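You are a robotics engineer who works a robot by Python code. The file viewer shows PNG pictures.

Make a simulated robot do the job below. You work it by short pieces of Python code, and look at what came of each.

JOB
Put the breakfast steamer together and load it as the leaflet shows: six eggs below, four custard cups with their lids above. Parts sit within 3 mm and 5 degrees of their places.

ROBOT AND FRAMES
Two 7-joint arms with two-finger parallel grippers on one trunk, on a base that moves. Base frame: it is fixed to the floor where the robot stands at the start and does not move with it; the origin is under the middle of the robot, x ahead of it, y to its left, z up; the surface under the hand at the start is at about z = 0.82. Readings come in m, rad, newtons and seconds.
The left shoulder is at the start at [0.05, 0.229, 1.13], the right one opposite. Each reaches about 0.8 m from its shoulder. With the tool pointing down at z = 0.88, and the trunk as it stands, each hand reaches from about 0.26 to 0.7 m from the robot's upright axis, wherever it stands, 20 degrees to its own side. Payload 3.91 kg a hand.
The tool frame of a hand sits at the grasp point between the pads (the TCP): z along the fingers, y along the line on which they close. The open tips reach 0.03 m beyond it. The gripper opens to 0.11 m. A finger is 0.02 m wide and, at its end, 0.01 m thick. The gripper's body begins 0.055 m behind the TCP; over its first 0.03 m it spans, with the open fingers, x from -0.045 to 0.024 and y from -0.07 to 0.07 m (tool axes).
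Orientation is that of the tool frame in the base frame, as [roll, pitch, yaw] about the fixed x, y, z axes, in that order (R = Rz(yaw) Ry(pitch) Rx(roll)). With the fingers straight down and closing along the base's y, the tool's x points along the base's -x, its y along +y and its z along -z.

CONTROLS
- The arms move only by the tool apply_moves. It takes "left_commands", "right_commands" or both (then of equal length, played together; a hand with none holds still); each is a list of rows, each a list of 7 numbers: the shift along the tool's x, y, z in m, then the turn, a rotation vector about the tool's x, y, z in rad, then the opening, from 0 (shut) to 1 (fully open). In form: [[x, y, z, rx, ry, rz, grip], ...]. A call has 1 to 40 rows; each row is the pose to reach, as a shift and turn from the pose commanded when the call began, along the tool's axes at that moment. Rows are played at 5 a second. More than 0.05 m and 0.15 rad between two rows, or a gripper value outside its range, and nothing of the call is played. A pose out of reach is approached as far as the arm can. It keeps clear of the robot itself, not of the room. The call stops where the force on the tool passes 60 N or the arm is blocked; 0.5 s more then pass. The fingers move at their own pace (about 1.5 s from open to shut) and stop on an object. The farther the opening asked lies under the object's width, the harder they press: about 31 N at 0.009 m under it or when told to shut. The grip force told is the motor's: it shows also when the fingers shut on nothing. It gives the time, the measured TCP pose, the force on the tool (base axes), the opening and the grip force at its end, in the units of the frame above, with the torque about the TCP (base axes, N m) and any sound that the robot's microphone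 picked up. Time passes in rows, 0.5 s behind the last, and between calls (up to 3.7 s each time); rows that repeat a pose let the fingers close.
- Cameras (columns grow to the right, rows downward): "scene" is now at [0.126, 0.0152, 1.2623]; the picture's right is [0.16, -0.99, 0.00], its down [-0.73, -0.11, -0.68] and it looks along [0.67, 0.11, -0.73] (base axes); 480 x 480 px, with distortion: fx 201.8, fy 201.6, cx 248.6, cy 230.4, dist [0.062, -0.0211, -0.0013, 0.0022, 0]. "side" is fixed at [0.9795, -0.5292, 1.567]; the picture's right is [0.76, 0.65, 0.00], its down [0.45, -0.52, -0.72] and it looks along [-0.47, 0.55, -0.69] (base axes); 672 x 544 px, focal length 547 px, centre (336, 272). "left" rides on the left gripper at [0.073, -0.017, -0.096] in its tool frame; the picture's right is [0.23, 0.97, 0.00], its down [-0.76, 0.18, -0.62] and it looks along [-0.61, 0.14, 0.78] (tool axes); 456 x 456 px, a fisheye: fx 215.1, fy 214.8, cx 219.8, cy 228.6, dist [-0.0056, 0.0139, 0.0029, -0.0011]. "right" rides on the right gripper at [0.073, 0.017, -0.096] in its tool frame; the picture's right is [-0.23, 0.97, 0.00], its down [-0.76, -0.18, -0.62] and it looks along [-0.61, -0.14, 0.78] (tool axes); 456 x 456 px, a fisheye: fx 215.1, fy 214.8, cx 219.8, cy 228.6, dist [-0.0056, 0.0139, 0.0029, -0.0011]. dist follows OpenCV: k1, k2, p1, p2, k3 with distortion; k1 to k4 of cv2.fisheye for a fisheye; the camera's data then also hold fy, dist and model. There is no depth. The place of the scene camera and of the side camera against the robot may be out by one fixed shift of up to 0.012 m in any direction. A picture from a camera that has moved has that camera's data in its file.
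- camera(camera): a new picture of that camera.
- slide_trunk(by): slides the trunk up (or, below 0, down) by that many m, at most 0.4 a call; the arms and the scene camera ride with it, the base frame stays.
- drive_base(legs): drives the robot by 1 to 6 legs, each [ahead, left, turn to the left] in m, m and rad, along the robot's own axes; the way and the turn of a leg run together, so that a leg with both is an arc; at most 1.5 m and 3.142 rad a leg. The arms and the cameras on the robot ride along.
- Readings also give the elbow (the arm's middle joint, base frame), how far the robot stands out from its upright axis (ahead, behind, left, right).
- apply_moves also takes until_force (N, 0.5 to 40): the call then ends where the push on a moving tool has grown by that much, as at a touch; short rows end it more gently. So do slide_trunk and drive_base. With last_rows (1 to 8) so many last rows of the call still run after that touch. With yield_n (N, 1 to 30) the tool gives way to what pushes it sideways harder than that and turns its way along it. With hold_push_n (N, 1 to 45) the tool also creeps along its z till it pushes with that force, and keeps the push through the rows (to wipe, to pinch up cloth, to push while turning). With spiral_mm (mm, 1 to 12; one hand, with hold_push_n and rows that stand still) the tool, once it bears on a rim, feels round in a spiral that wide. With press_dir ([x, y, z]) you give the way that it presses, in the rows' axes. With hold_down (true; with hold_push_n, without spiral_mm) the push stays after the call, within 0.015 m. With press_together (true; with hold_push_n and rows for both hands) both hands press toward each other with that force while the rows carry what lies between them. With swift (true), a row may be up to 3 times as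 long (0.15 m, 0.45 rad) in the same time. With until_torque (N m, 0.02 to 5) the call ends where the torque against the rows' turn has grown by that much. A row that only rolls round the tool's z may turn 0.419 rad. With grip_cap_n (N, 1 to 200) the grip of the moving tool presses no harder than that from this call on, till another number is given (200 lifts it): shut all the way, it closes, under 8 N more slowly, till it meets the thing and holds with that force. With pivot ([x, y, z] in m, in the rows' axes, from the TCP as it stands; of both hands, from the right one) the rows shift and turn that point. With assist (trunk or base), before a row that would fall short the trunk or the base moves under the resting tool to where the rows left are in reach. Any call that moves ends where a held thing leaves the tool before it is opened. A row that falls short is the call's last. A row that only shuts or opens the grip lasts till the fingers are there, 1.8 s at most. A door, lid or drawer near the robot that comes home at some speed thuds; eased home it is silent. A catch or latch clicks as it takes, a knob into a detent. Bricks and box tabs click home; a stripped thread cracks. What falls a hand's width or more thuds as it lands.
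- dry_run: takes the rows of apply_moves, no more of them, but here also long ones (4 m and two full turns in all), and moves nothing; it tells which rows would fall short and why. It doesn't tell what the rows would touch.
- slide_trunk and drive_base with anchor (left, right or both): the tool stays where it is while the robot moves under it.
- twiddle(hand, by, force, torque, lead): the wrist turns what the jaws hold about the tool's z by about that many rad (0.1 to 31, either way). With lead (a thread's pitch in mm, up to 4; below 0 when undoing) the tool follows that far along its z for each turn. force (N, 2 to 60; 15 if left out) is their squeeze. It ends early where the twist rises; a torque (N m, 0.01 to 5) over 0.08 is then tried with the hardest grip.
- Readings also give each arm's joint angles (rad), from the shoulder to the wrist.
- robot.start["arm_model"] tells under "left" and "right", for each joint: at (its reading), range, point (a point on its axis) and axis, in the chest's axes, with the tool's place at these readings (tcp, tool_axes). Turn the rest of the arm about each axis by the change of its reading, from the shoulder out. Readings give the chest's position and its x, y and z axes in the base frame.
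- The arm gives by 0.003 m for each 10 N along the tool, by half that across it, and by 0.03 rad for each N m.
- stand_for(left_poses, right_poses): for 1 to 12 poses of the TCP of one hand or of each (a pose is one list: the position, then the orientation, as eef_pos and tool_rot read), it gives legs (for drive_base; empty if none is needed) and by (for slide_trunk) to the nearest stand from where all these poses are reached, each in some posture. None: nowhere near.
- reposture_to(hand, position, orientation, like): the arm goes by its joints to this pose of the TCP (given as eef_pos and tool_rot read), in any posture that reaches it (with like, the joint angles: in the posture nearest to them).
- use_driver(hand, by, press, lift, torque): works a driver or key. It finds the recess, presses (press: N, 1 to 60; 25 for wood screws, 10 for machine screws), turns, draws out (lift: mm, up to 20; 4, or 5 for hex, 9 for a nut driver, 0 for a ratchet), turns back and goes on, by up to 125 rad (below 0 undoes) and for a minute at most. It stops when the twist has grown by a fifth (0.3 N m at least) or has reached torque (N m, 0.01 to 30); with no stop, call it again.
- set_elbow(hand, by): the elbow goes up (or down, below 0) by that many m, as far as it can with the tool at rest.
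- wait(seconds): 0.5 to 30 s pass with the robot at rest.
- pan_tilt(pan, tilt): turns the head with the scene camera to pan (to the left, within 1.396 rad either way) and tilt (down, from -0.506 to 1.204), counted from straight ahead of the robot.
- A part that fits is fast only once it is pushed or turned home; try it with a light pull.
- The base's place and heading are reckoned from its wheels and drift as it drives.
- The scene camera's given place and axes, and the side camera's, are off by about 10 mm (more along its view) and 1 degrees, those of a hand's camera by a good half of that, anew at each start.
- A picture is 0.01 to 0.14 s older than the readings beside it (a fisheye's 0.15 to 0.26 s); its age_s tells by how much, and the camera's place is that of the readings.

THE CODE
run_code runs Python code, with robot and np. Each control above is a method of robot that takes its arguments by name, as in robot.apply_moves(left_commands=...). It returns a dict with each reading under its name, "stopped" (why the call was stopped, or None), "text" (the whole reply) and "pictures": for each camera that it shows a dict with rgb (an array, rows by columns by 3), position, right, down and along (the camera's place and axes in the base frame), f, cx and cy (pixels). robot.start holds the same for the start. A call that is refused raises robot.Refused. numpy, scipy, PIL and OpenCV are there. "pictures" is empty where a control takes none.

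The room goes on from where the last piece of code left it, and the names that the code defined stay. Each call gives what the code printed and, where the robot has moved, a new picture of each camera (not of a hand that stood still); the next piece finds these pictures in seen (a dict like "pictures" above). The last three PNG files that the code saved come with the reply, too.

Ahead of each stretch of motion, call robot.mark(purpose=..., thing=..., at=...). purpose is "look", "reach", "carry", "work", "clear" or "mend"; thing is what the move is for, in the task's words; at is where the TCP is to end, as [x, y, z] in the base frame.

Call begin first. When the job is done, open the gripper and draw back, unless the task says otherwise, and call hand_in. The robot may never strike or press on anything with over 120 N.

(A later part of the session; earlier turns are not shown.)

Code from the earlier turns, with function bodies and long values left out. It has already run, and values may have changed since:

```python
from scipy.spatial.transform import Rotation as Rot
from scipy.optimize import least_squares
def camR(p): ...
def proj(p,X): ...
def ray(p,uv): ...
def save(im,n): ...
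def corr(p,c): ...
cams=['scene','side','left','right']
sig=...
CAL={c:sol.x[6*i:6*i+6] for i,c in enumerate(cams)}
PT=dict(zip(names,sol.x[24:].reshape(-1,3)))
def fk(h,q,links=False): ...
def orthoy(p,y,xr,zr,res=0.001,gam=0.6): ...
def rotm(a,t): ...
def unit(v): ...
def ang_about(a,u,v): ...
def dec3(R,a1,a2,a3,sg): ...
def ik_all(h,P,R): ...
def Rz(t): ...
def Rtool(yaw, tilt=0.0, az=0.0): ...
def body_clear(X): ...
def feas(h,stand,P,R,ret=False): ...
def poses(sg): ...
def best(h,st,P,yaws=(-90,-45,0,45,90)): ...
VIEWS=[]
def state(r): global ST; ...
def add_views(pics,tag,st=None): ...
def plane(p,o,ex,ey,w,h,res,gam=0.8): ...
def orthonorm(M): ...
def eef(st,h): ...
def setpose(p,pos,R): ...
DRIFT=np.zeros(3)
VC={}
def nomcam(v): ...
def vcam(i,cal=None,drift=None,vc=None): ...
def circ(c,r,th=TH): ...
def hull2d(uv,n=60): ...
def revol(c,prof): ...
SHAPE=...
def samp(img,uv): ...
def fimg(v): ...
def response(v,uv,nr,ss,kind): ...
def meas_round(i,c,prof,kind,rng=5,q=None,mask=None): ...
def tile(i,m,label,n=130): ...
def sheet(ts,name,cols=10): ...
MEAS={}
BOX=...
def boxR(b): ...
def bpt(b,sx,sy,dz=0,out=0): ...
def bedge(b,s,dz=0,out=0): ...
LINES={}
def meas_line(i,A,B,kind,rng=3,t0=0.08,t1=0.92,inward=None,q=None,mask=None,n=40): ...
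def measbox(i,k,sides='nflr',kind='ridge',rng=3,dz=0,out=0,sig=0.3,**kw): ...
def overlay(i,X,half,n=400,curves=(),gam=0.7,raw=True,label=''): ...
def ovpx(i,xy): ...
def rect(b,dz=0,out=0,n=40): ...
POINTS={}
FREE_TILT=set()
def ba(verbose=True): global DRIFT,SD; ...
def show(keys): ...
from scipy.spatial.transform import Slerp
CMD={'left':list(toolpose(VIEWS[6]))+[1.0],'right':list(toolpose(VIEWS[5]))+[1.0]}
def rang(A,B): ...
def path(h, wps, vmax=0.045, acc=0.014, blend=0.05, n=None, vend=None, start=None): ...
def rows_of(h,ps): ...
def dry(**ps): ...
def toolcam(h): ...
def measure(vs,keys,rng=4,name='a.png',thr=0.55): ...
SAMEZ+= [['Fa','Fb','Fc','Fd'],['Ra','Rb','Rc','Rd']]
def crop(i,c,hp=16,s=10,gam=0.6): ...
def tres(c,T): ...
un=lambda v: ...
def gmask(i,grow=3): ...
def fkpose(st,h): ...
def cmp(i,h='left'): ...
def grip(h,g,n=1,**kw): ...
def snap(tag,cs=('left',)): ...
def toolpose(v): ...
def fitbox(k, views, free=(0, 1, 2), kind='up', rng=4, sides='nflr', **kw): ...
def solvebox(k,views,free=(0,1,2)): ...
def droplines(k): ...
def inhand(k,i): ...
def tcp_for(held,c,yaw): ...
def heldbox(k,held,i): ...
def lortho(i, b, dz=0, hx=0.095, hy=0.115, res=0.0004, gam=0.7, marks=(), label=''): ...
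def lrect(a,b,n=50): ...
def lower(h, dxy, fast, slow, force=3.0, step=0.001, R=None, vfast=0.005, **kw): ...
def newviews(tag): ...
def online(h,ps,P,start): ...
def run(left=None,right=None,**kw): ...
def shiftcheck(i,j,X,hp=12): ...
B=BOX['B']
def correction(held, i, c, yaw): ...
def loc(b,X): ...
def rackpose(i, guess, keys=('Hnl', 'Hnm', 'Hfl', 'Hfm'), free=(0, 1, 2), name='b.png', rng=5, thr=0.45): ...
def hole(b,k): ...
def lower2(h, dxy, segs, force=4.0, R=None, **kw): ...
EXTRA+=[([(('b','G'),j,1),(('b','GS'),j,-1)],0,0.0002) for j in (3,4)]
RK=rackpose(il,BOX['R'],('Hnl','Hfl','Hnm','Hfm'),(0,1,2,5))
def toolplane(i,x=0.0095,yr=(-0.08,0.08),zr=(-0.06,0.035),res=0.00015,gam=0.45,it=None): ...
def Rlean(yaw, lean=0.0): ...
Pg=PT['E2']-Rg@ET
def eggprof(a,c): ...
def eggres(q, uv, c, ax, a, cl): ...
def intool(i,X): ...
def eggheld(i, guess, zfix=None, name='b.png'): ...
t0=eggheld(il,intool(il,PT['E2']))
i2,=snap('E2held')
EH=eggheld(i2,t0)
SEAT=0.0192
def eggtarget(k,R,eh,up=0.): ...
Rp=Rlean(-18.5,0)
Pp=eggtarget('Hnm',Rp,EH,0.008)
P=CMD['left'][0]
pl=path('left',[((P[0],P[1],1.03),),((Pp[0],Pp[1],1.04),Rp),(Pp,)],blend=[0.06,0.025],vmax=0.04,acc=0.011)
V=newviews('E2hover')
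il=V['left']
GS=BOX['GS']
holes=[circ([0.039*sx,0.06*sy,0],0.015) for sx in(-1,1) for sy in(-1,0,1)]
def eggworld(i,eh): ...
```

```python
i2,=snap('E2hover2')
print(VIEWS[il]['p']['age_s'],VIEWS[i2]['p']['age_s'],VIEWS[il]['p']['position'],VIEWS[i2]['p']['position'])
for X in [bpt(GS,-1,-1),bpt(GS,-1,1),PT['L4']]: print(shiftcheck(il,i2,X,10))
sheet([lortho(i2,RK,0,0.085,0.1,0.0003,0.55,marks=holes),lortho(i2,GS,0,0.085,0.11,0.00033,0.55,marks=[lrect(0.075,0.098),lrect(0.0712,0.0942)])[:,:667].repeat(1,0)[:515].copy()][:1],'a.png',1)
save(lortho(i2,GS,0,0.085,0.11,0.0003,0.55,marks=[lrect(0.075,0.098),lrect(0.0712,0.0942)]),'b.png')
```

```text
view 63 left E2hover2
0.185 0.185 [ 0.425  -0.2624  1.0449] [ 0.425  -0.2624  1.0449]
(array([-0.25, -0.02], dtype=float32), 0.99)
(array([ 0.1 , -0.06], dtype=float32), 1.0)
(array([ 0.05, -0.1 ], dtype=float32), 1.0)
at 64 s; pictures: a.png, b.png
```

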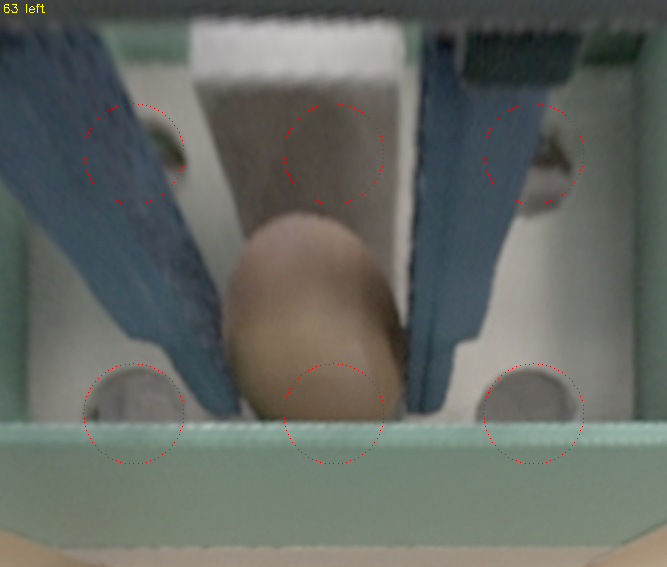

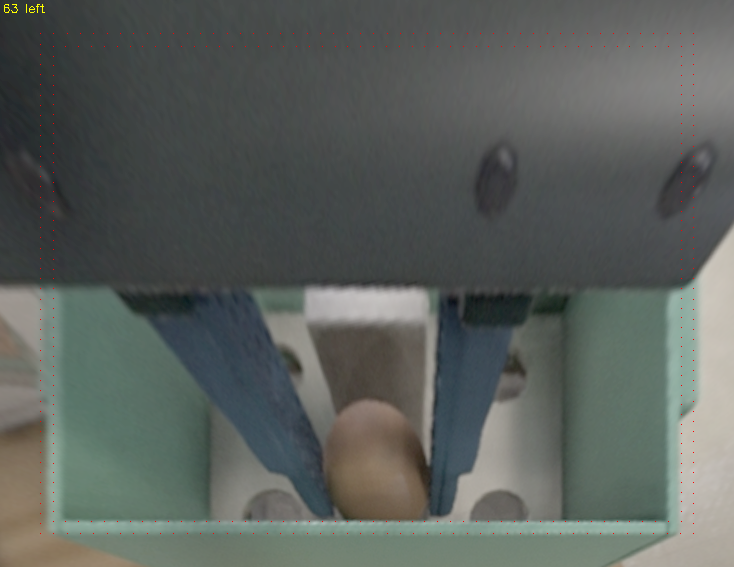

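```python
for j in (40,49,53,57,62):
    print(j,[shiftcheck(44,j,X,7) for X in (bpt(GS,1,-1),bpt(GS,1,1),bpt(GS,0,-1,-0.02,0.015),bpt(B,1,1,-0.06))])
print('rack',[shiftcheck(53,j,hole(RK,'Hnr'),10) for j in (57,62)])
P,R=toolpose(VIEWS[61]); w=0.0419
fing=[np.array([[x,s*(w/2+t),z] for z in np.linspace(z0,z1,12)])@R.T+P for x in(-0.01,0.01) for s in(-1,1) for t,z0,z1 in((0.0137,-0.045,0),(0.0,-0.045,0))]
rail=[np.array([[x,y,-0.055] for y in np.linspace(-0.054,0.054,30)])@R.T+P for x in (-0.0227,0.0227)]
sheet([overlay(j,P,0.11,650,fing+rail+[rect(GS,n=30)],raw=False) for j in (62,59,60)],'a.png',2)
```

```text
40 [(array([-0.13, -0.22], dtype=float32), 0.98), (array([-0.06, -0.23], dtype=float32), 0.99), (array([-0.14, -0.3 ], dtype=float32), 0.99), (array([-0.01, -0.15], dtype=float32), 1.0)]
49 [(array([-0.1 ,  0.32], dtype=float32), 0.99), (array([1.08, 1.96], dtype=float32), 0.88), (array([-0.59, -0.12], dtype=float32), 0.93), (array([-0.04, -0.38], dtype=float32), 1.0)]
53 [(array([-0.02,  0.11], dtype=float32), 0.98), (array([0.83, 1.78], dtype=float32), 0.89), (array([-0.11, -0.27], dtype=float32), 0.99), (array([-0.02, -0.24], dtype=float32), 1.0)]
57 [(array([-0.06, -0.02], dtype=float32), 1.0), (array([-0.04,  0.09], dtype=float32), 1.0), (array([-0.1, -0.2], dtype=float32), 0.99), (array([ 0.03, -0.28], dtype=float32), 1.0)]
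62 [(array([-0.08,  0.03], dtype=float32), 1.0), (array([0.18, 0.38], dtype=float32), 0.99), (array([-0.1 , -0.25], dtype=float32), 0.99), (array([-0.01, -0.41], dtype=float32), 1.0)]
rack [(array([-0.02, -0.17], dtype=float32), 0.98), (array([-0.02, -0.13], dtype=float32), 0.98)]
at 64 s; pictures: a.png
```

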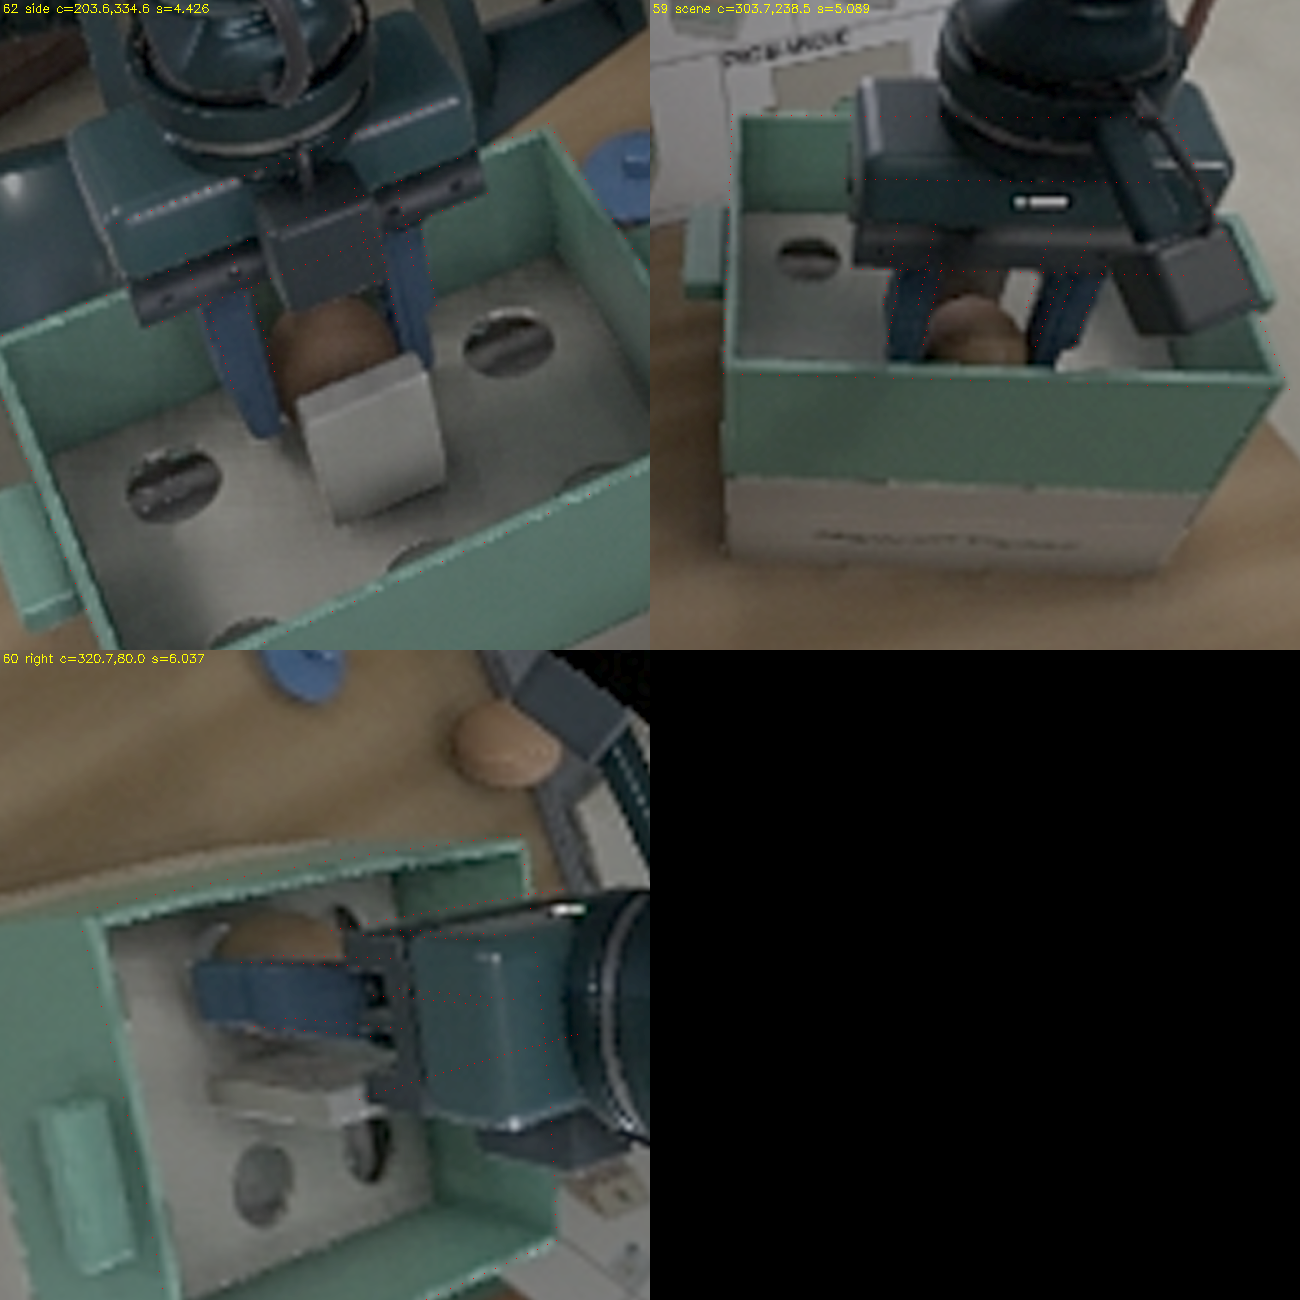

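```python
r=robot.wait(seconds=0.5); state(r); print(r['time'],r['left_eef_pos'],r['left_tool_rot'],r['left_joint angles'],r['chest position'])
i3,i4=snap('E2hover3',('left','side')); cmp(i3)
for X in [bpt(GS,-1,-1),bpt(GS,-1,1),PT['L4']]: print(shiftcheck(il,i3,X,10))
print(shiftcheck(62,i4,P+R@[-0.0227,0.054,-0.055],10))
save(lortho(i3,GS,0,0.085,0.11,0.0003,0.55,marks=[lrect(0.075,0.098),lrect(0.0712,0.0942)]),'b.png')
```

```text
64.2 [0.5002, -0.2701, 0.9508] [-3.14, 0.003, 2.817] [1.688, 0.154, -1.648, 1.641, 1.677, -1.501, 1.599] [0.1505, -0.0596, 1.1256]
view 64 left E2hover3
view 65 side E2hover3
64 fused [ 0.4995 -0.27    0.9515] eef- [ 0.7 -0.1 -0.7] fk- [ 0.3 -0.2  0.9] [-0.08 -0.02  0.  ] cmd- [ 0.3 -0.8  0.3] [0.2  0.2  0.08]
(array([-2.89,  2.44], dtype=float32), 0.9)
(array([3.27, 4.29], dtype=float32), 0.85)
(array([2.45, 0.81], dtype=float32), 0.98)
(array([-0.19,  0.37], dtype=float32), 0.99)
at 64 s; pictures: scene, side, b.png
```

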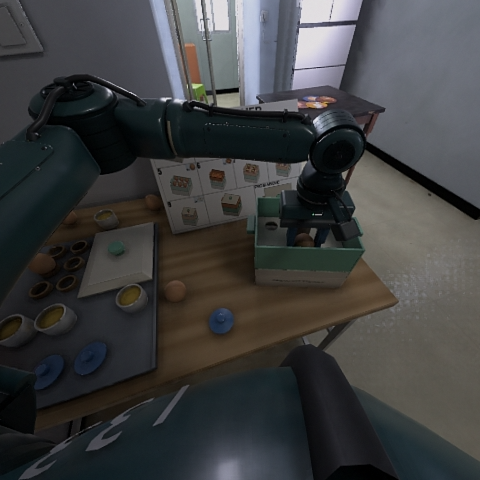

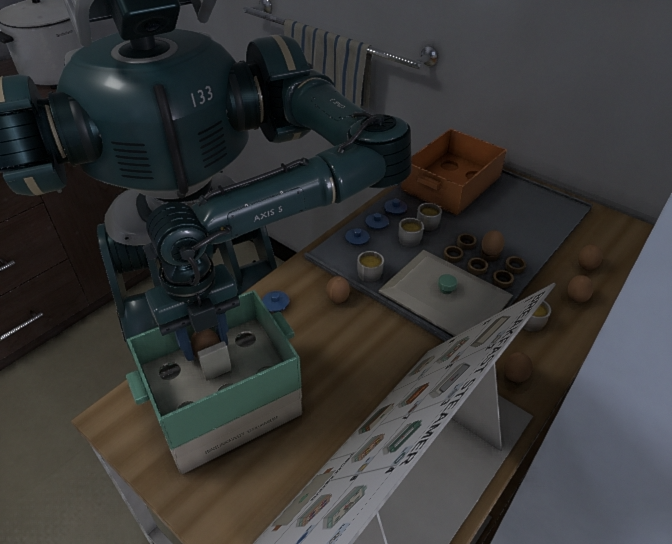

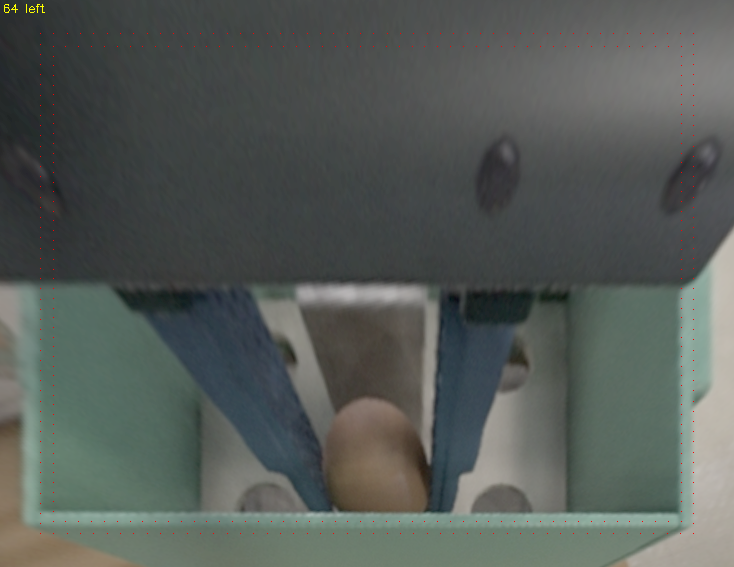

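```python
def setlag(i,dP,dyaw=0.,mean=0.003,sd=0.002):
    # dP, dyaw: the way the tool was going, per metre
    v=VIEWS[i]; q=nomcam(v); P,R=toolpose(v); w=np.array([0,0,dyaw]); Rc=camR(q)
    v['lag']=(-np.r_[Rc.T@(np.array(dP,float)+np.cross(w,q['position']-P)),Rc.T@w],mean,sd)
setlag(10,unit([0.1085,0.482,-0.065]),-2.22)
for i in (12,16,25,31,43,48,56,61,63): setlag(i,[0,0,-1.])
VIEWS[9]['loose']=3
for i in (4,5,6): VIEWS[i]['loose']=2
def ba(verbose=True):
    global DRIFT,SD
    obs={}
    for (i,k),m in MEAS.items(): obs.setdefault(i,[[],[]])[0].append((k,m['uv'],m.get('sig',0.4 if k[0]=='E' else 0.25)))
    for (i,k),uv in POINTS.items(): obs.setdefault(i,[[],[]])[0].append((k,uv,0.6))
    for key,m in LINES.items(): obs.setdefault(key[0],[[],[]])[1].append((key[1],key[2],m))
    pk=sorted({o[0] for v in obs.values() for o in v[0]}); bk=sorted({o[0] for v in obs.values() for o in v[1]}); vs=sorted(obs)
    ix={};x0=[]
    def add(n,v): ix[n]=np.arange(len(x0),len(x0)+len(v)); x0.extend(v)
    for c in cams: add(('c',c),CAL[c])
    add('d',DRIFT)
    for i in vs: add(('v',i),VC.get(i,np.zeros(6)))
    for k in pk: add(('p',k),PT[k])
    for k in bk: add(('b',k),BOX[k])
    x=np.array(x0); blocks=[]
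    for i in vs:
        def f(x,i=i):
            c=VIEWS[i]['cam']; q=vcam(i,{c:x[ix[('c',c)]]},x[ix['d']],{i:x[ix[('v',i)]]}); r=[]; po,lo=obs[i]
            if po: r.append(((proj(q,np.array([x[ix[('p',o[0])]] for o in po]))-np.array([o[1] for o in po]))/np.array([o[2] for o in po])[:,None]).ravel())
            for k,s,m in lo:
                if 'dc' not in m: m['dc']=ray(q,m['ends'])@camR(q)
                A,B=bedge(x[ix[('b',k)]],s,m['dz'],m['out']); nn=np.cross(A-q['position'],B-q['position']); nn/=np.linalg.norm(nn)
                r.append(m['dc']@(camR(q).T@nn)*q['f']/m['sig'])
            return np.concatenate(r)
        dep=[('c',VIEWS[i]['cam']),'d',('v',i)]+list({('p',o[0]) for o in obs[i][0]})+list({('b',o[0]) for o in obs[i][1]})
        blocks.append((f,np.concatenate([ix[d] for d in dep]),i))
    Pr=[];Pb=[]
    def prior(idx,co,val,s):
        row=np.zeros(len(x)); row[idx]=np.array(co)/s; Pr.append(row); Pb.append(val/s)
    for c in cams:
        for j in range(6): prior([ix[('c',c)][j]],[1],0,sig[c][j])
    for j in range(3): prior([ix['d'][j]],[1],0,0.02)
    for i in vs:
        Cv=np.diag([0.0005]*3+[0.001]*3)**2*VIEWS[i].get('loose',1)**2; mu=np.zeros(6)
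        if 'lag' in VIEWS[i]:
            Lg,mn,sd=VIEWS[i]['lag']; Cv=Cv*1.5+np.outer(Lg,Lg)*sd**2; mu=Lg*mn
        Wm=np.linalg.cholesky(np.linalg.inv(Cv)).T
        for j in range(6): prior(ix[('v',i)],Wm[j],Wm[j]@mu,1)
    for g in SAMEZ:
        g=[k for k in g if k in pk]
        for a in g[1:]: prior([ix[('p',g[0])][2],ix[('p',a)][2]],[1,-1],0,0.0006)
    for k in pk:
        for j in range(3): prior([ix[('p',k)][j]],[1],PT[k][j],0.03)
    for k in bk:
        for j in range(6): prior([ix[('b',k)][j]],[1],BOX[k][j],0.02)
        for j in (6,7): prior([ix[('b',k)][j]],[1],0,0.05 if k in FREE_TILT else 0.001)
    for terms,val,s in EXTRA:
        if all(t[0] in ix for t in terms): prior([ix[t[0]][t[1]] for t in terms],[t[2] for t in terms],val,s)
    Pr=np.array(Pr);Pb=np.array(Pb)
    for it in range(7):
        Hh=Pr.T@Pr; g=Pr.T@(Pr@x-Pb); rms={}
        for f,dep,i in blocks:
            r=f(x); J=np.zeros((len(r),len(dep)))
            for a,j in enumerate(dep):
                y=x.copy(); y[j]+=1e-6; J[:,a]=(f(y)-r)/1e-6
            w=1/(1+(r/(2.0 if it>0 else 10))**2); Hh[np.ix_(dep,dep)]+=J.T@(J*w[:,None]); g[dep]+=J.T@(w*r); rms[i]=(round(float(np.median(np.abs(r))),1),round(float(np.abs(r).max()),1))
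        dx=-np.linalg.solve(Hh,g); x=x+dx
        if it>1 and np.abs(dx).max()<5e-5: break
    sd=np.sqrt(np.diag(np.linalg.inv(Hh)))
    for c in cams: CAL[c]=x[ix[('c',c)]]
    DRIFT=x[ix['d']]
    for i in vs: VC[i]=x[ix[('v',i)]]
    for k in pk: PT[k]=x[ix[('p',k)]]
    for k in bk: BOX[k]=x[ix[('b',k)]]
    SD={k:sd[v] for k,v in ix.items()}
    if verbose:
        for c in cams: print(c,CAL[c],SD[('c',c)])
        print('drift',DRIFT,'res',rms)
        print('left view shifts (mm, world)',{i:(camR(nomcam(VIEWS[i]))@VC[i][:3]*1e3).round(1).tolist() for i in vs if VIEWS[i]['cam']=='left'})
for key in [k for k in LINES if k[0]==61]: LINES.pop(key)
# at-rest views
measbox(64,'GS','lr','edge',5,mask=gmask(64),t0=0.02,t1=0.5); measbox(64,'GS','n','up',6,mask=gmask(64)); measure([64],['L4','E1'],4,'b.png'); measure([58],['E1','E5'],3,'c.png')
measbox(45,'O','nf','edge',5,mask=gmask(45)); measbox(45,'O','l','edge',3,mask=gmask(45),t0=0.02,t1=0.28)
measbox(27,'O','l','edge',3,mask=gmask(27),t0=0.5,t1=.98); measbox(27,'O','f','up',3,mask=gmask(27))
measbox(13,'G','nf','edge',6,mask=gmask(13))
ba(); show(['B','G','O','GS','E1','E2','E3','E4','E5','E6','L4'])
GS=BOX['GS']
sheet([overlay(64,bpt(GS,-1,0),0.11,650,[rect(GS)],gam=0.55),overlay(45,bpt(BOX['O'],0,0),0.12,650,[rect(BOX['O'])],gam=0.55),overlay(13,bpt(BOX['G'],0,0),0.11,650,[rect(BOX['G'])],gam=0.55),overlay(27,bpt(BOX['O'],1,0),0.11,650,[rect(BOX['O'])],gam=0.55)],'a.png',2)
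```

```text
scene [-0.0037 -0.0064  0.0029 -0.0047 -0.0224  0.0034] [0.0008 0.0011 0.001  0.0017 0.0013 0.0011]
side [ 0.0022  0.0031  0.0069  0.0046 -0.0027 -0.0108] [0.0019 0.0016 0.0015 0.0013 0.0018 0.0012]
left [ 0.0008 -0.003  -0.0002 -0.0058  0.0058  0.0125] [0.0002 0.0006 0.0009 0.0011 0.001  0.0009]
right [ 0.0003 -0.0002 -0.007   0.0024  0.0008 -0.0011] [0.0008 0.0011 0.0011 0.002  0.0017 0.0014]
drift [ 0.0008  0.0009 -0.0045] res {0: (0.4, 3.1), 1: (0.2, 1.7), 2: (0.2, 2.0), 3: (0.3, 3.5), 4: (0.2, 0.7), 5: (0.2, 0.8), 6: (0.3, 0.8), 8: (0.2, 1.1), 9: (0.1, 0.6), 10: (0.2, 2.0), 12: (0.2, 0.3), 13: (0.1, 0.1), 15: (0.1, 0.1), 16: (0.2, 0.2), 18: (0.1, 0.3), 19: (0.3, 0.4), 20: (0.1, 0.3), 21: (1.1, 1.4), 25: (0.1, 0.6), 27: (0.3, 0.4), 29: (0.3, 0.4), 30: (0.2, 0.2), 31: (0.6, 0.6), 41: (0.4, 2.4), 42: (0.5, 1.1), 43: (0.5, 1.2), 44: (0.6, 1.3), 45: (0.7, 0.9), 52: (0.1, 1.8), 56: (0.2, 0.4), 58: (0.1, 0.3), 61: (0.1, 0.1), 64: (0.8, 1.8)}
left view shifts (mm, world) {2: [0.1, 0.7, 0.2], 6: [0.1, 0.7, -1.5], 10: [-0.8, -1.0, 0.1], 12: [-0.1, -0.0, 0.8], 13: [-0.3, -0.0, -0.2], 16: [-0.0, -0.1, 2.8], 21: [-0.2, -0.5, 0.1], 25: [-0.0, -0.1, -0.2], 27: [0.4, 0.0, -0.1], 31: [-0.0, 0.0, 2.5], 43: [0.4, -0.1, 1.4], 45: [0.1, -0.2, -0.0], 52: [0.8, 0.5, 0.9], 56: [-0.4, 0.6, 0.4], 58: [0.1, 0.4, 0.1], 61: [0.1, 0.1, 4.0], 64: [-0.8, -1.3, 0.0]}
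B [ 0.5365 -0.2813] yaw -18.27 [0.0727 0.0959 0.8899] [-0.  0.] sd [0.4 0.4 1.4 0.2 0.2 1. ]
G [0.6705 0.4589] yaw 1.13 [0.0749 0.0978 0.9092] [ 0. -0.] sd [0.3 0.5 1.8 0.2 0.2 1.1]
O [0.4778 0.4552] yaw 0.99 [0.0748 0.0978 0.909 ] [-0.1 -0. ] sd [0.4 0.5 1.7 0.2 0.3 1.1]
GS [ 0.5369 -0.2811] yaw -18.45 [0.0747 0.0977 0.9637] [0. 0.] sd [0.4 0.4 1.8 0.2 0.2 1. ]
E1 [0.5177 0.0076 0.8477] sd [0.3 0.4 1.1]
E2 [ 0.5972 -0.0269  0.8475] sd [0.5 0.4 1.1]
E3 [0.6707 0.2983 0.8613] sd [0.7 0.9 1.3]
E4 [0.8297 0.4022 0.8478] sd [0.6 0.6 1.1]
E5 [0.8517 0.304  0.848 ] sd [0.6 0.7 1.2]
E6 [0.85   0.0669 0.8477] sd [0.7 0.7 1.2]
L4 [ 0.4373 -0.0756  0.8261] sd [0.3 0.4 1.1]
at 64 s; pictures: b.png, c.png, a.png
```

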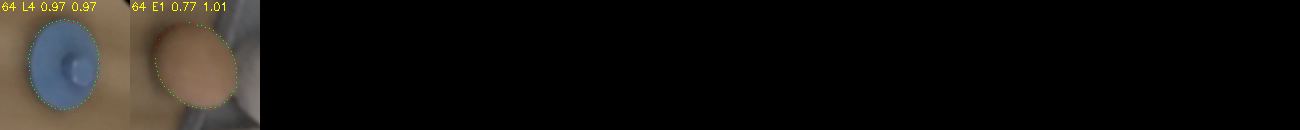

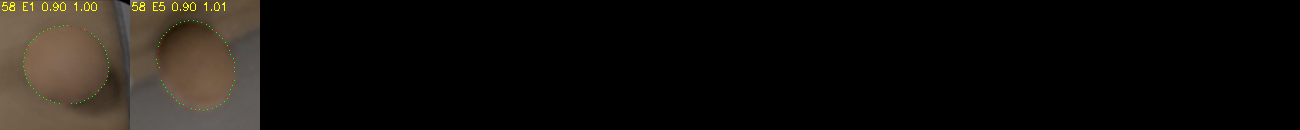

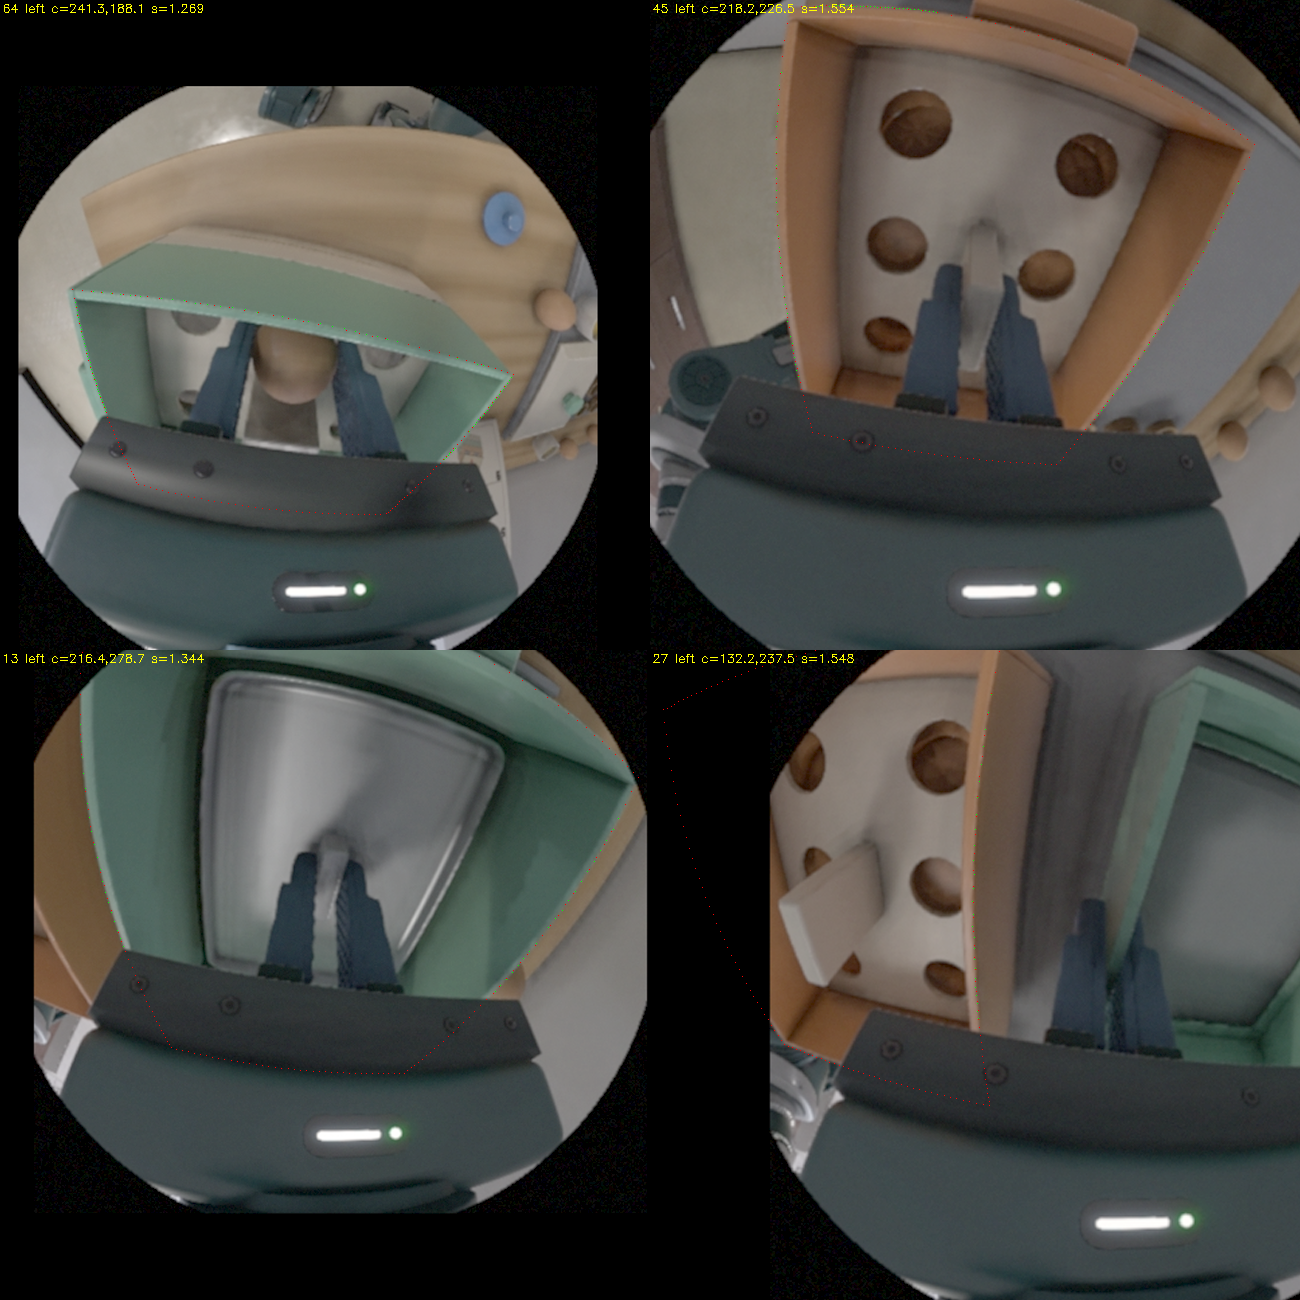

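```python
RK=rackpose(52,RK,('Hnl','Hfl','Hnm','Hfm'),(0,1,2,5)); print('rack in tier',loc(GS,bpt(RK,0,0))*1e3)
t0=eggheld(58,EH,name='c.png'); EH=t0
print('egg off rack centre',loc(RK,eggworld(64,EH))*1e3)
sheet([lortho(64,RK,0,0.085,0.1,0.00025,0.55,marks=holes+[lrect(0.0705,0.093)])],'a.png',1)
```

```text
rack [ 0.5378 -0.2818] yaw -18.56 0.9050943687429047 [-0.1 -0.1  0.  -0.   0.3  0.1 -0.2  0.   0.   0.1 -0.1  0. ]
rack in tier [  1.0704  -0.3904 -58.65  ]
egg in tool [ 0.47 -0.09 19.96] inl 0.52 rms 0.23
egg off rack centre [-40.8527  -2.7469  26.4644]
at 64 s; pictures: b.png, c.png, a.png
```

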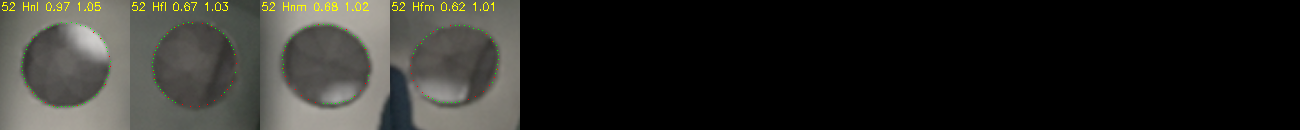

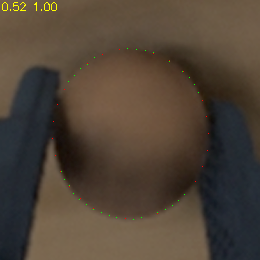

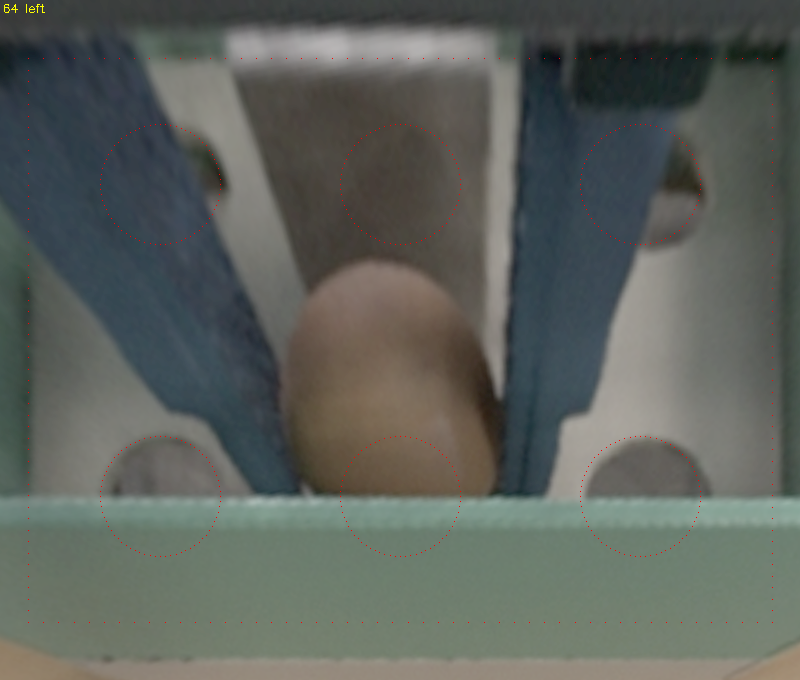

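```python
d=Rz(RK[2])@[0.0012,0.0009,0]
robot.mark(purpose='carry',thing='egg',at=(CMD['left'][0]+d-[0,0,0.008]).tolist())
r=lower2('left',d[:2],[(0.004,0.002),(0.012,0.0008)],force=2.0)
```

```text
t 66.2 left 12 rows at [ 0.5005 -0.2699  0.9457] err mm [-0.7  0.4  0. ] deg [-0.06 -0.28  0.02] F [0.0, 0.3, 0.2] T [0.01, 0.04, 0.0] w 0.0419 7.8 q [1.676, 0.155, -1.655, 1.641, 1.667, -1.494, 1.597] elb [0.5861, 0.0195, 1.1553] chest 1.1256
STOPPED stopped in row 7 (left hand): the force on the tool changed by as much as was asked; the commanded pose now lies on the row's line, as far along as the tool got
at 66 s; pictures: scene, left, side
```

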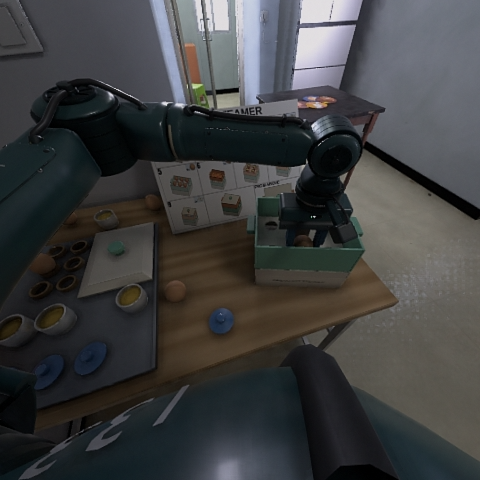

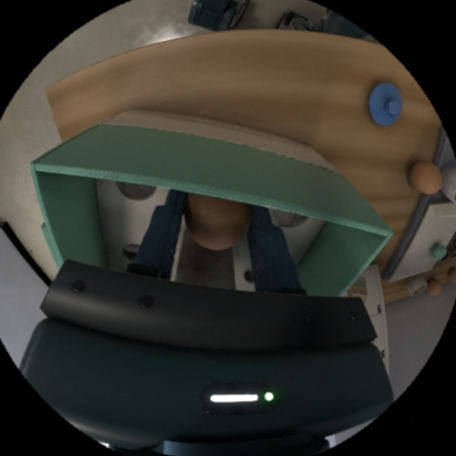

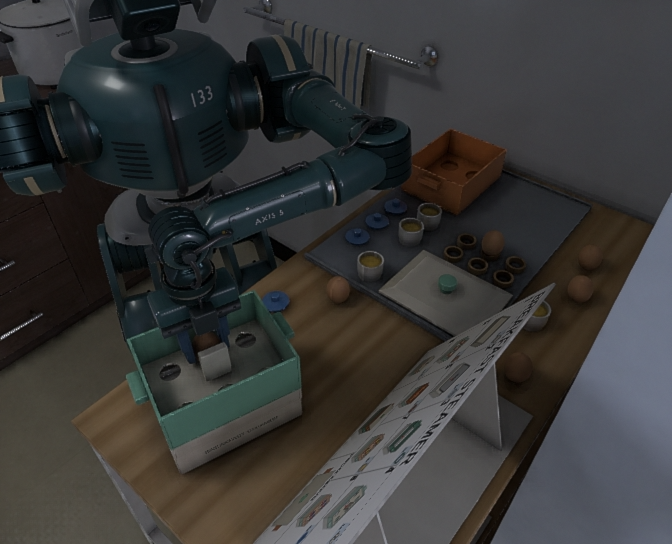

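```python
V=newviews('E2down'); il=V['left']; cmp(il)
def resect(i,lines,pts=(),sp=0.0015,sr=0.0012):
    # refine one hand view's pose on known edges and round parts
    v=VIEWS[i]; mk=gmask(i); Lm=[];Pm=[]
    for k,s,kind,t0,t1 in lines:
        b=BOX[k]; A,Bb=bedge(b,s); m=meas_line(i,A,Bb,kind,4,t0,t1,inward=bpt(b,0,0)-(A+Bb)/2,mask=mk)
        if m and m['inl']>0.5: Lm.append((A,Bb,m))
    for c,sh in pts:
        m=meas_round(i,c,*SHAPE[sh],rng=4,mask=mk)
        if m and m['inl']>0.45: Pm.append((c,m))
    def f(x):
        q=vcam(i,vc={i:x}); r=[]
        for A,Bb,m in Lm: r+=list(ray(q,m['ends'])@unit(np.cross(A-q['position'],Bb-q['position']))*q['f']/0.3)
        for c,m in Pm: r+=list((proj(q,c)-m['uv'])/0.3)
        return np.r_[r,x/([sp]*3+[sr]*3)]
    s=least_squares(f,np.zeros(6),x_scale=1e-3,loss='soft_l1'); VC[i]=s.x
    print('resect',i,len(Lm),len(Pm),(camR(nomcam(v))@s.x[:3]*1e3).round(1),(s.x[3:]*1e3).round(1),'res',s.fun[:-6].round(1))
resect(il,[('GS','l','edge',.02,.5),('GS','r','edge',.02,.5),('GS','n','up',.08,.92)],[(PT['L4'],'L'),(PT['E1'],'E')])
print('egg off rack centre',loc(RK,eggworld(il,EH))*1e3)
sheet([lortho(il,RK,0,0.085,0.1,0.0003,0.55,marks=holes+[lrect(0.0705,0.093)]),lortho(V['side'],RK,0,0.085,0.1,0.0003,0.55,marks=holes+[lrect(0.0705,0.093)])],'a.png',2)
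save(overlay(il,eggworld(il,EH),0.035,567,[hull2d(proj(vcam(il),revol(eggworld(il,EH),SHAPE['E'][0])))],gam=0.5),'c.png')
```

```text
E2down {'scene': 66, 'right': 67, 'left': 68, 'side': 69}
68 fused [ 0.5004 -0.2697  0.9458] eef- [ 0.1 -0.2 -0.1] fk- [-0.3  0.1  0.2] [-0.05  0.1  -0.07] cmd- [ 0.8 -0.6 -0.1] [0.13 0.21 0.07]
resect 68 3 2 [-0.7 -1.5 -0.3] [-0.1 -0.4  1.5] res [ 0.4 -1.6 -0.2 -0.1  0.4 -0.1  0.2  1.3  0.2 -0.1]
egg off rack centre [-39.8175  -2.2234  20.4629]
at 66 s; pictures: a.png, c.png
```

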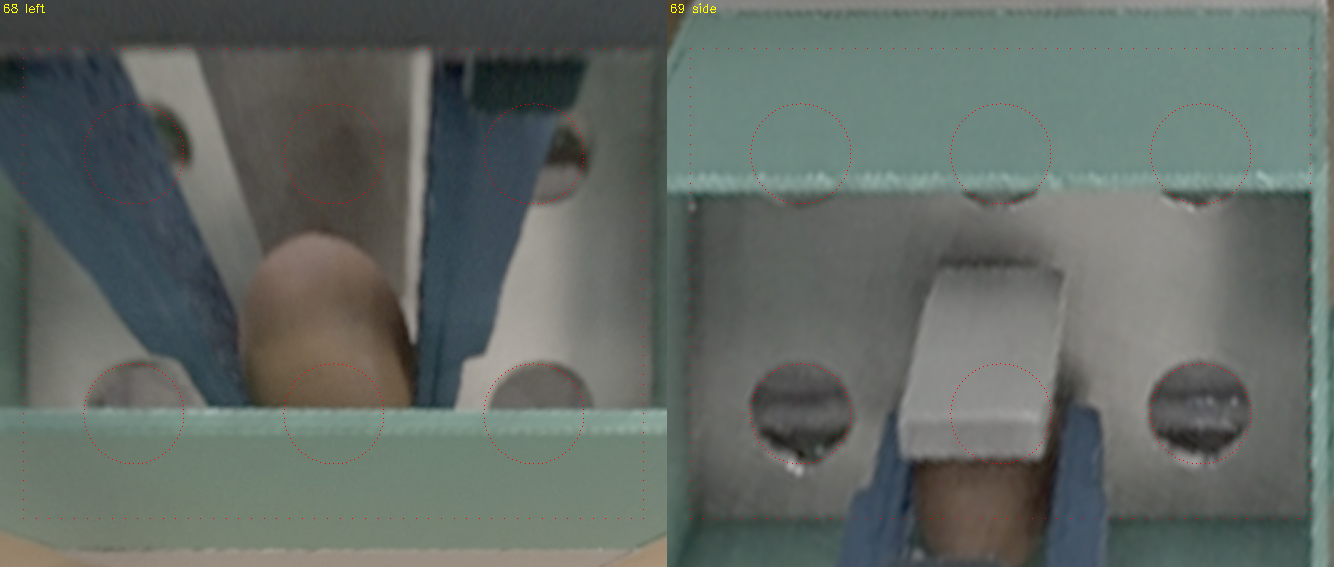

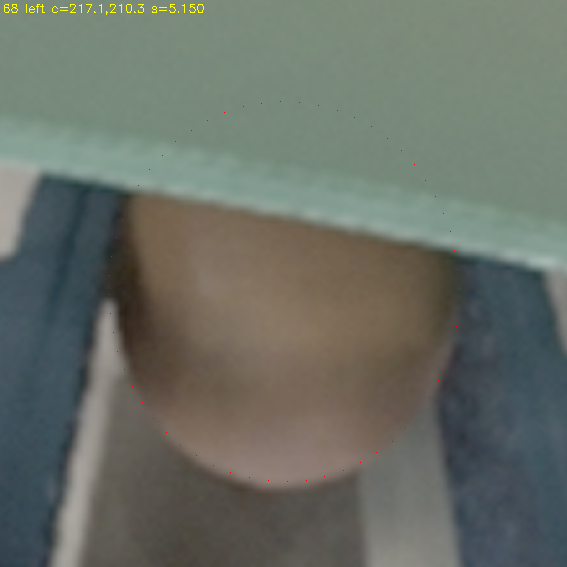

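```python
robot.mark(purpose='clear',thing='egg',at=(CMD['left'][0]+[0,0,0.08]).tolist())
r=grip('left',0.049/0.11)
i2,i3=snap('E2rel',('left','side'))
c=eggworld(il,EH)
VC[i2]=VC[il]
sheet([overlay(j,c,0.035,450,[hull2d(proj(vcam(j),revol(c,SHAPE['E'][0])))],gam=0.5) for j in (il,i2,V['side'],i3)],'a.png',2)
```

```text
t 66.8 left 1 rows at [ 0.5005 -0.2699  0.9457] err mm [-0.7  0.4  0. ] deg [-0.06 -0.28  0.02] F [0.9, -0.1, -0.9] T [0.02, 0.0, 0.0] w 0.049 0.0 q [1.676, 0.155, -1.655, 1.641, 1.667, -1.494, 1.597] elb [0.5861, 0.0195, 1.1553] chest 1.1256
['left_mean force: [-0.06, 0.15, -0.04]']
view 70 left E2rel
view 71 side E2rel
at 67 s; pictures: scene, left, side, a.png
```

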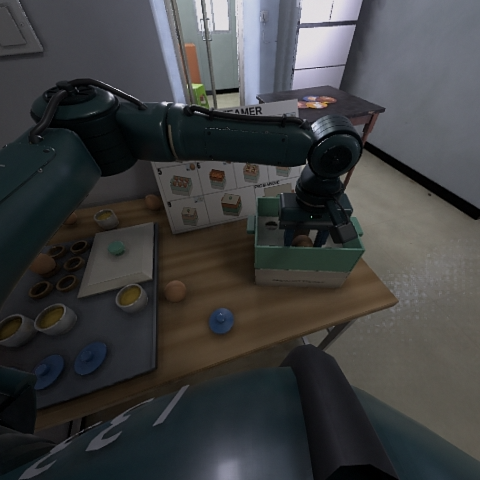

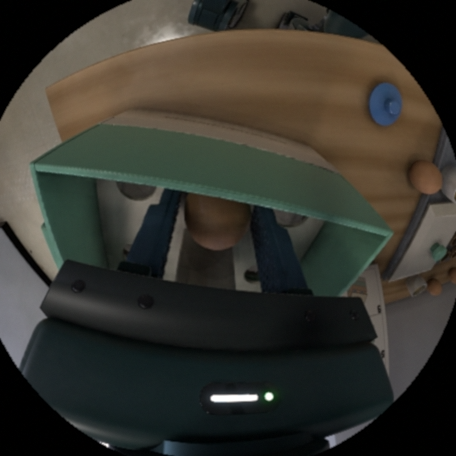

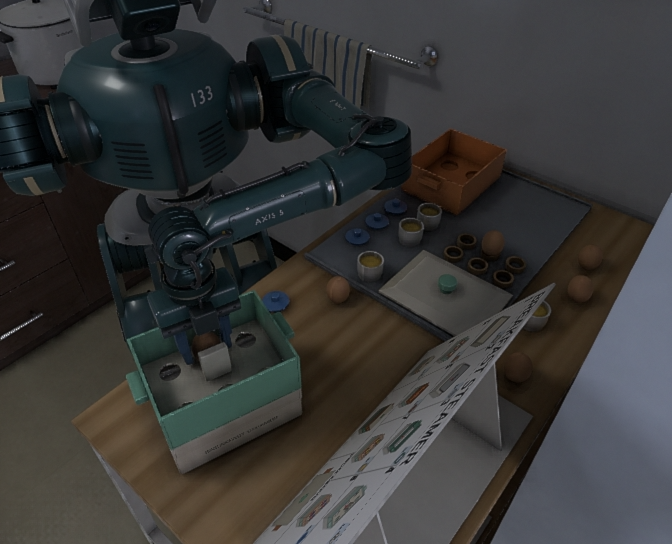

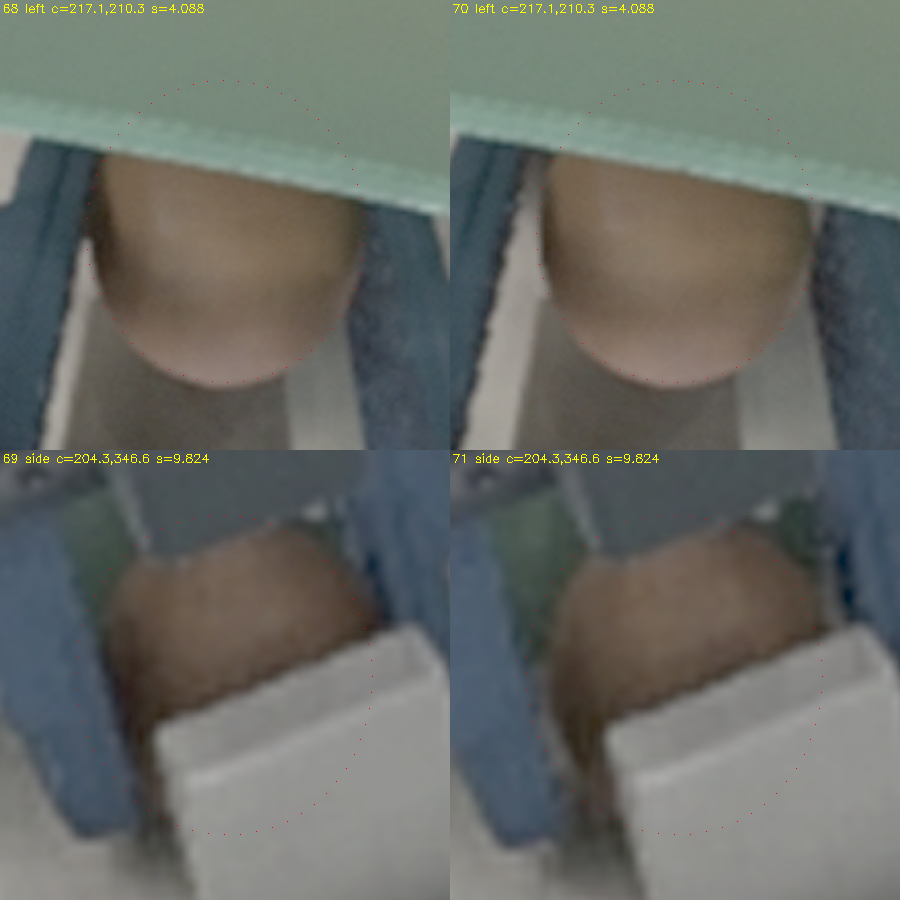

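```python
for key in LINES:
    if key[0]==64: LINES[key]['sig']=1.0
ba(False); GS=BOX['GS']
RK=rackpose(52,RK,('Hnl','Hfl','Hnm','Hfm'),(0,1,2,5)); show(['GS','E1'])
def path(h,wps,vmax=0.045,acc=0.014,blend=0.05,n=None,start=None,jerk=0.006):
    W=[tuple(start or CMD[h])]
    for w in wps:
        w=tuple(w)+(None,)*(3-len(w))
        W.append((np.array(w[0],float),W[-1][1] if w[1] is None else w[1],W[-1][2] if w[2] is None else w[2]))
    Ls=np.array([max(np.linalg.norm(b[0]-a[0]),rang(a[1],b[1])/3.0,1e-4) for a,b in zip(W,W[1:])]); s=np.r_[0,np.cumsum(Ls)]
    Pw=np.array([w[0] for w in W]); sl=Slerp(s,Rot.from_matrix([w[1] for w in W]))
    u=np.linspace(0,s[-1],6000); lin=lambda t:np.stack([np.interp(t,s,Pw[:,k]) for k in range(3)],-1); P=lin(u)
    for k in range(1,len(W)-1):
        b=blend[k-1] if np.ndim(blend) else blend
        b0=min(b,Ls[k-1]*(0.5 if k>1 else 0.9)); b1=min(b*1.5,Ls[k]*(0.5 if k<len(W)-2 else 0.9))
        if k==len(W)-2 and len(W)>3: b0=min(b*1.5,Ls[k-1]*0.5); b1=min(b,Ls[k]*0.9)
        m=(u>s[k]-b0)&(u<s[k]+b1); t=((u[m]-(s[k]-b0))/max(b0+b1,1e-9))[:,None]
        P[m]=(1-t)**2*lin(s[k]-b0)+2*t*(1-t)*Pw[k]+t**2*lin(s[k]+b1)
    Rs=sl(u); ds=np.maximum(np.linalg.norm(np.diff(P,axis=0),axis=1),(Rs[:-1].inv()*Rs[1:]).magnitude()/3.0)+1e-9; a=np.r_[0,np.cumsum(ds)]
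    am=(a[1:]+a[:-1])/2; rem=a[-1]-am; v=np.minimum(vmax,np.sqrt(2*acc*np.minimum(am,rem)+1e-7))
    if jerk: v=np.minimum(v,jerk/2*(6*rem/jerk)**(2/3))
    T=np.r_[0,np.cumsum(ds/v)]
    N=n or max(1,int(np.ceil(T[-1]))); ui=np.interp(np.linspace(0,T[-1],N+1)[1:],T,u); ui[-1]=s[-1]
    return [(np.array([np.interp(t,u,P[:,k]) for k in range(3)]),sl(min(t,s[-1])).as_matrix(),float(np.interp(t,s,[w[2] for w in W]))) for t in ui]
def pp(pl): print(np.array([np.r_[p[0],np.degrees(np.arctan2(-p[1][0,1],p[1][1,1])),p[2]] for p in pl]).round(3))
ET=np.array([0,0,0.0205]); Rg=Rlean(-25,0); Pg=PT['E1']-Rg@ET
P=CMD['left'][0]
pl=path('left',[((P[0],P[1],1.025),),((Pg[0],Pg[1],1.0),Rg,0.565),(Pg,)],blend=[0.025,0.045])
d=dry(left=pl); pp(pl[-5:])
if 'every row' in d['text']:
    robot.mark(purpose='reach',thing='egg',at=Pg.tolist())
    r=run(left=pl)
```

```text
rack [ 0.5376 -0.2825] yaw -18.55 0.9048593039428703 [-0.1 -0.1  0.1  0.   0.3  0.  -0.2  0.  -0.  -0.   0.  -0. ]
GS [ 0.5367 -0.2819] yaw -18.47 [0.0748 0.0978 0.9634] [0. 0.] sd [0.4 0.4 2.2 0.2 0.2 1.1]
E1 [0.5179 0.0073 0.8476] sd [0.3 0.4 1.1]
dry {'left': 15} every row is in reach
[[  0.518   0.007   0.93  -25.      0.565]
 [  0.518   0.007   0.896 -25.      0.565]
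 [  0.518   0.007   0.877 -25.      0.565]
 [  0.518   0.007   0.87  -25.      0.565]
 [  0.518   0.007   0.868 -25.      0.565]]
t 70.0 left 15 rows at [0.5174 0.0077 0.8677] err mm [-0.5  0.4 -0.4] deg [ 0.07  0.22 -0.01] F [0.5, -0.4, -0.1] T [0.01, 0.02, -0.02] w 0.0619 0.0 q [1.45, 1.114, -1.724, 2.386, 1.346, -1.433, 1.302] elb [0.5492, 0.304, 1.1024] chest 1.126
at 70 s; pictures: scene, left, side, b.png
```

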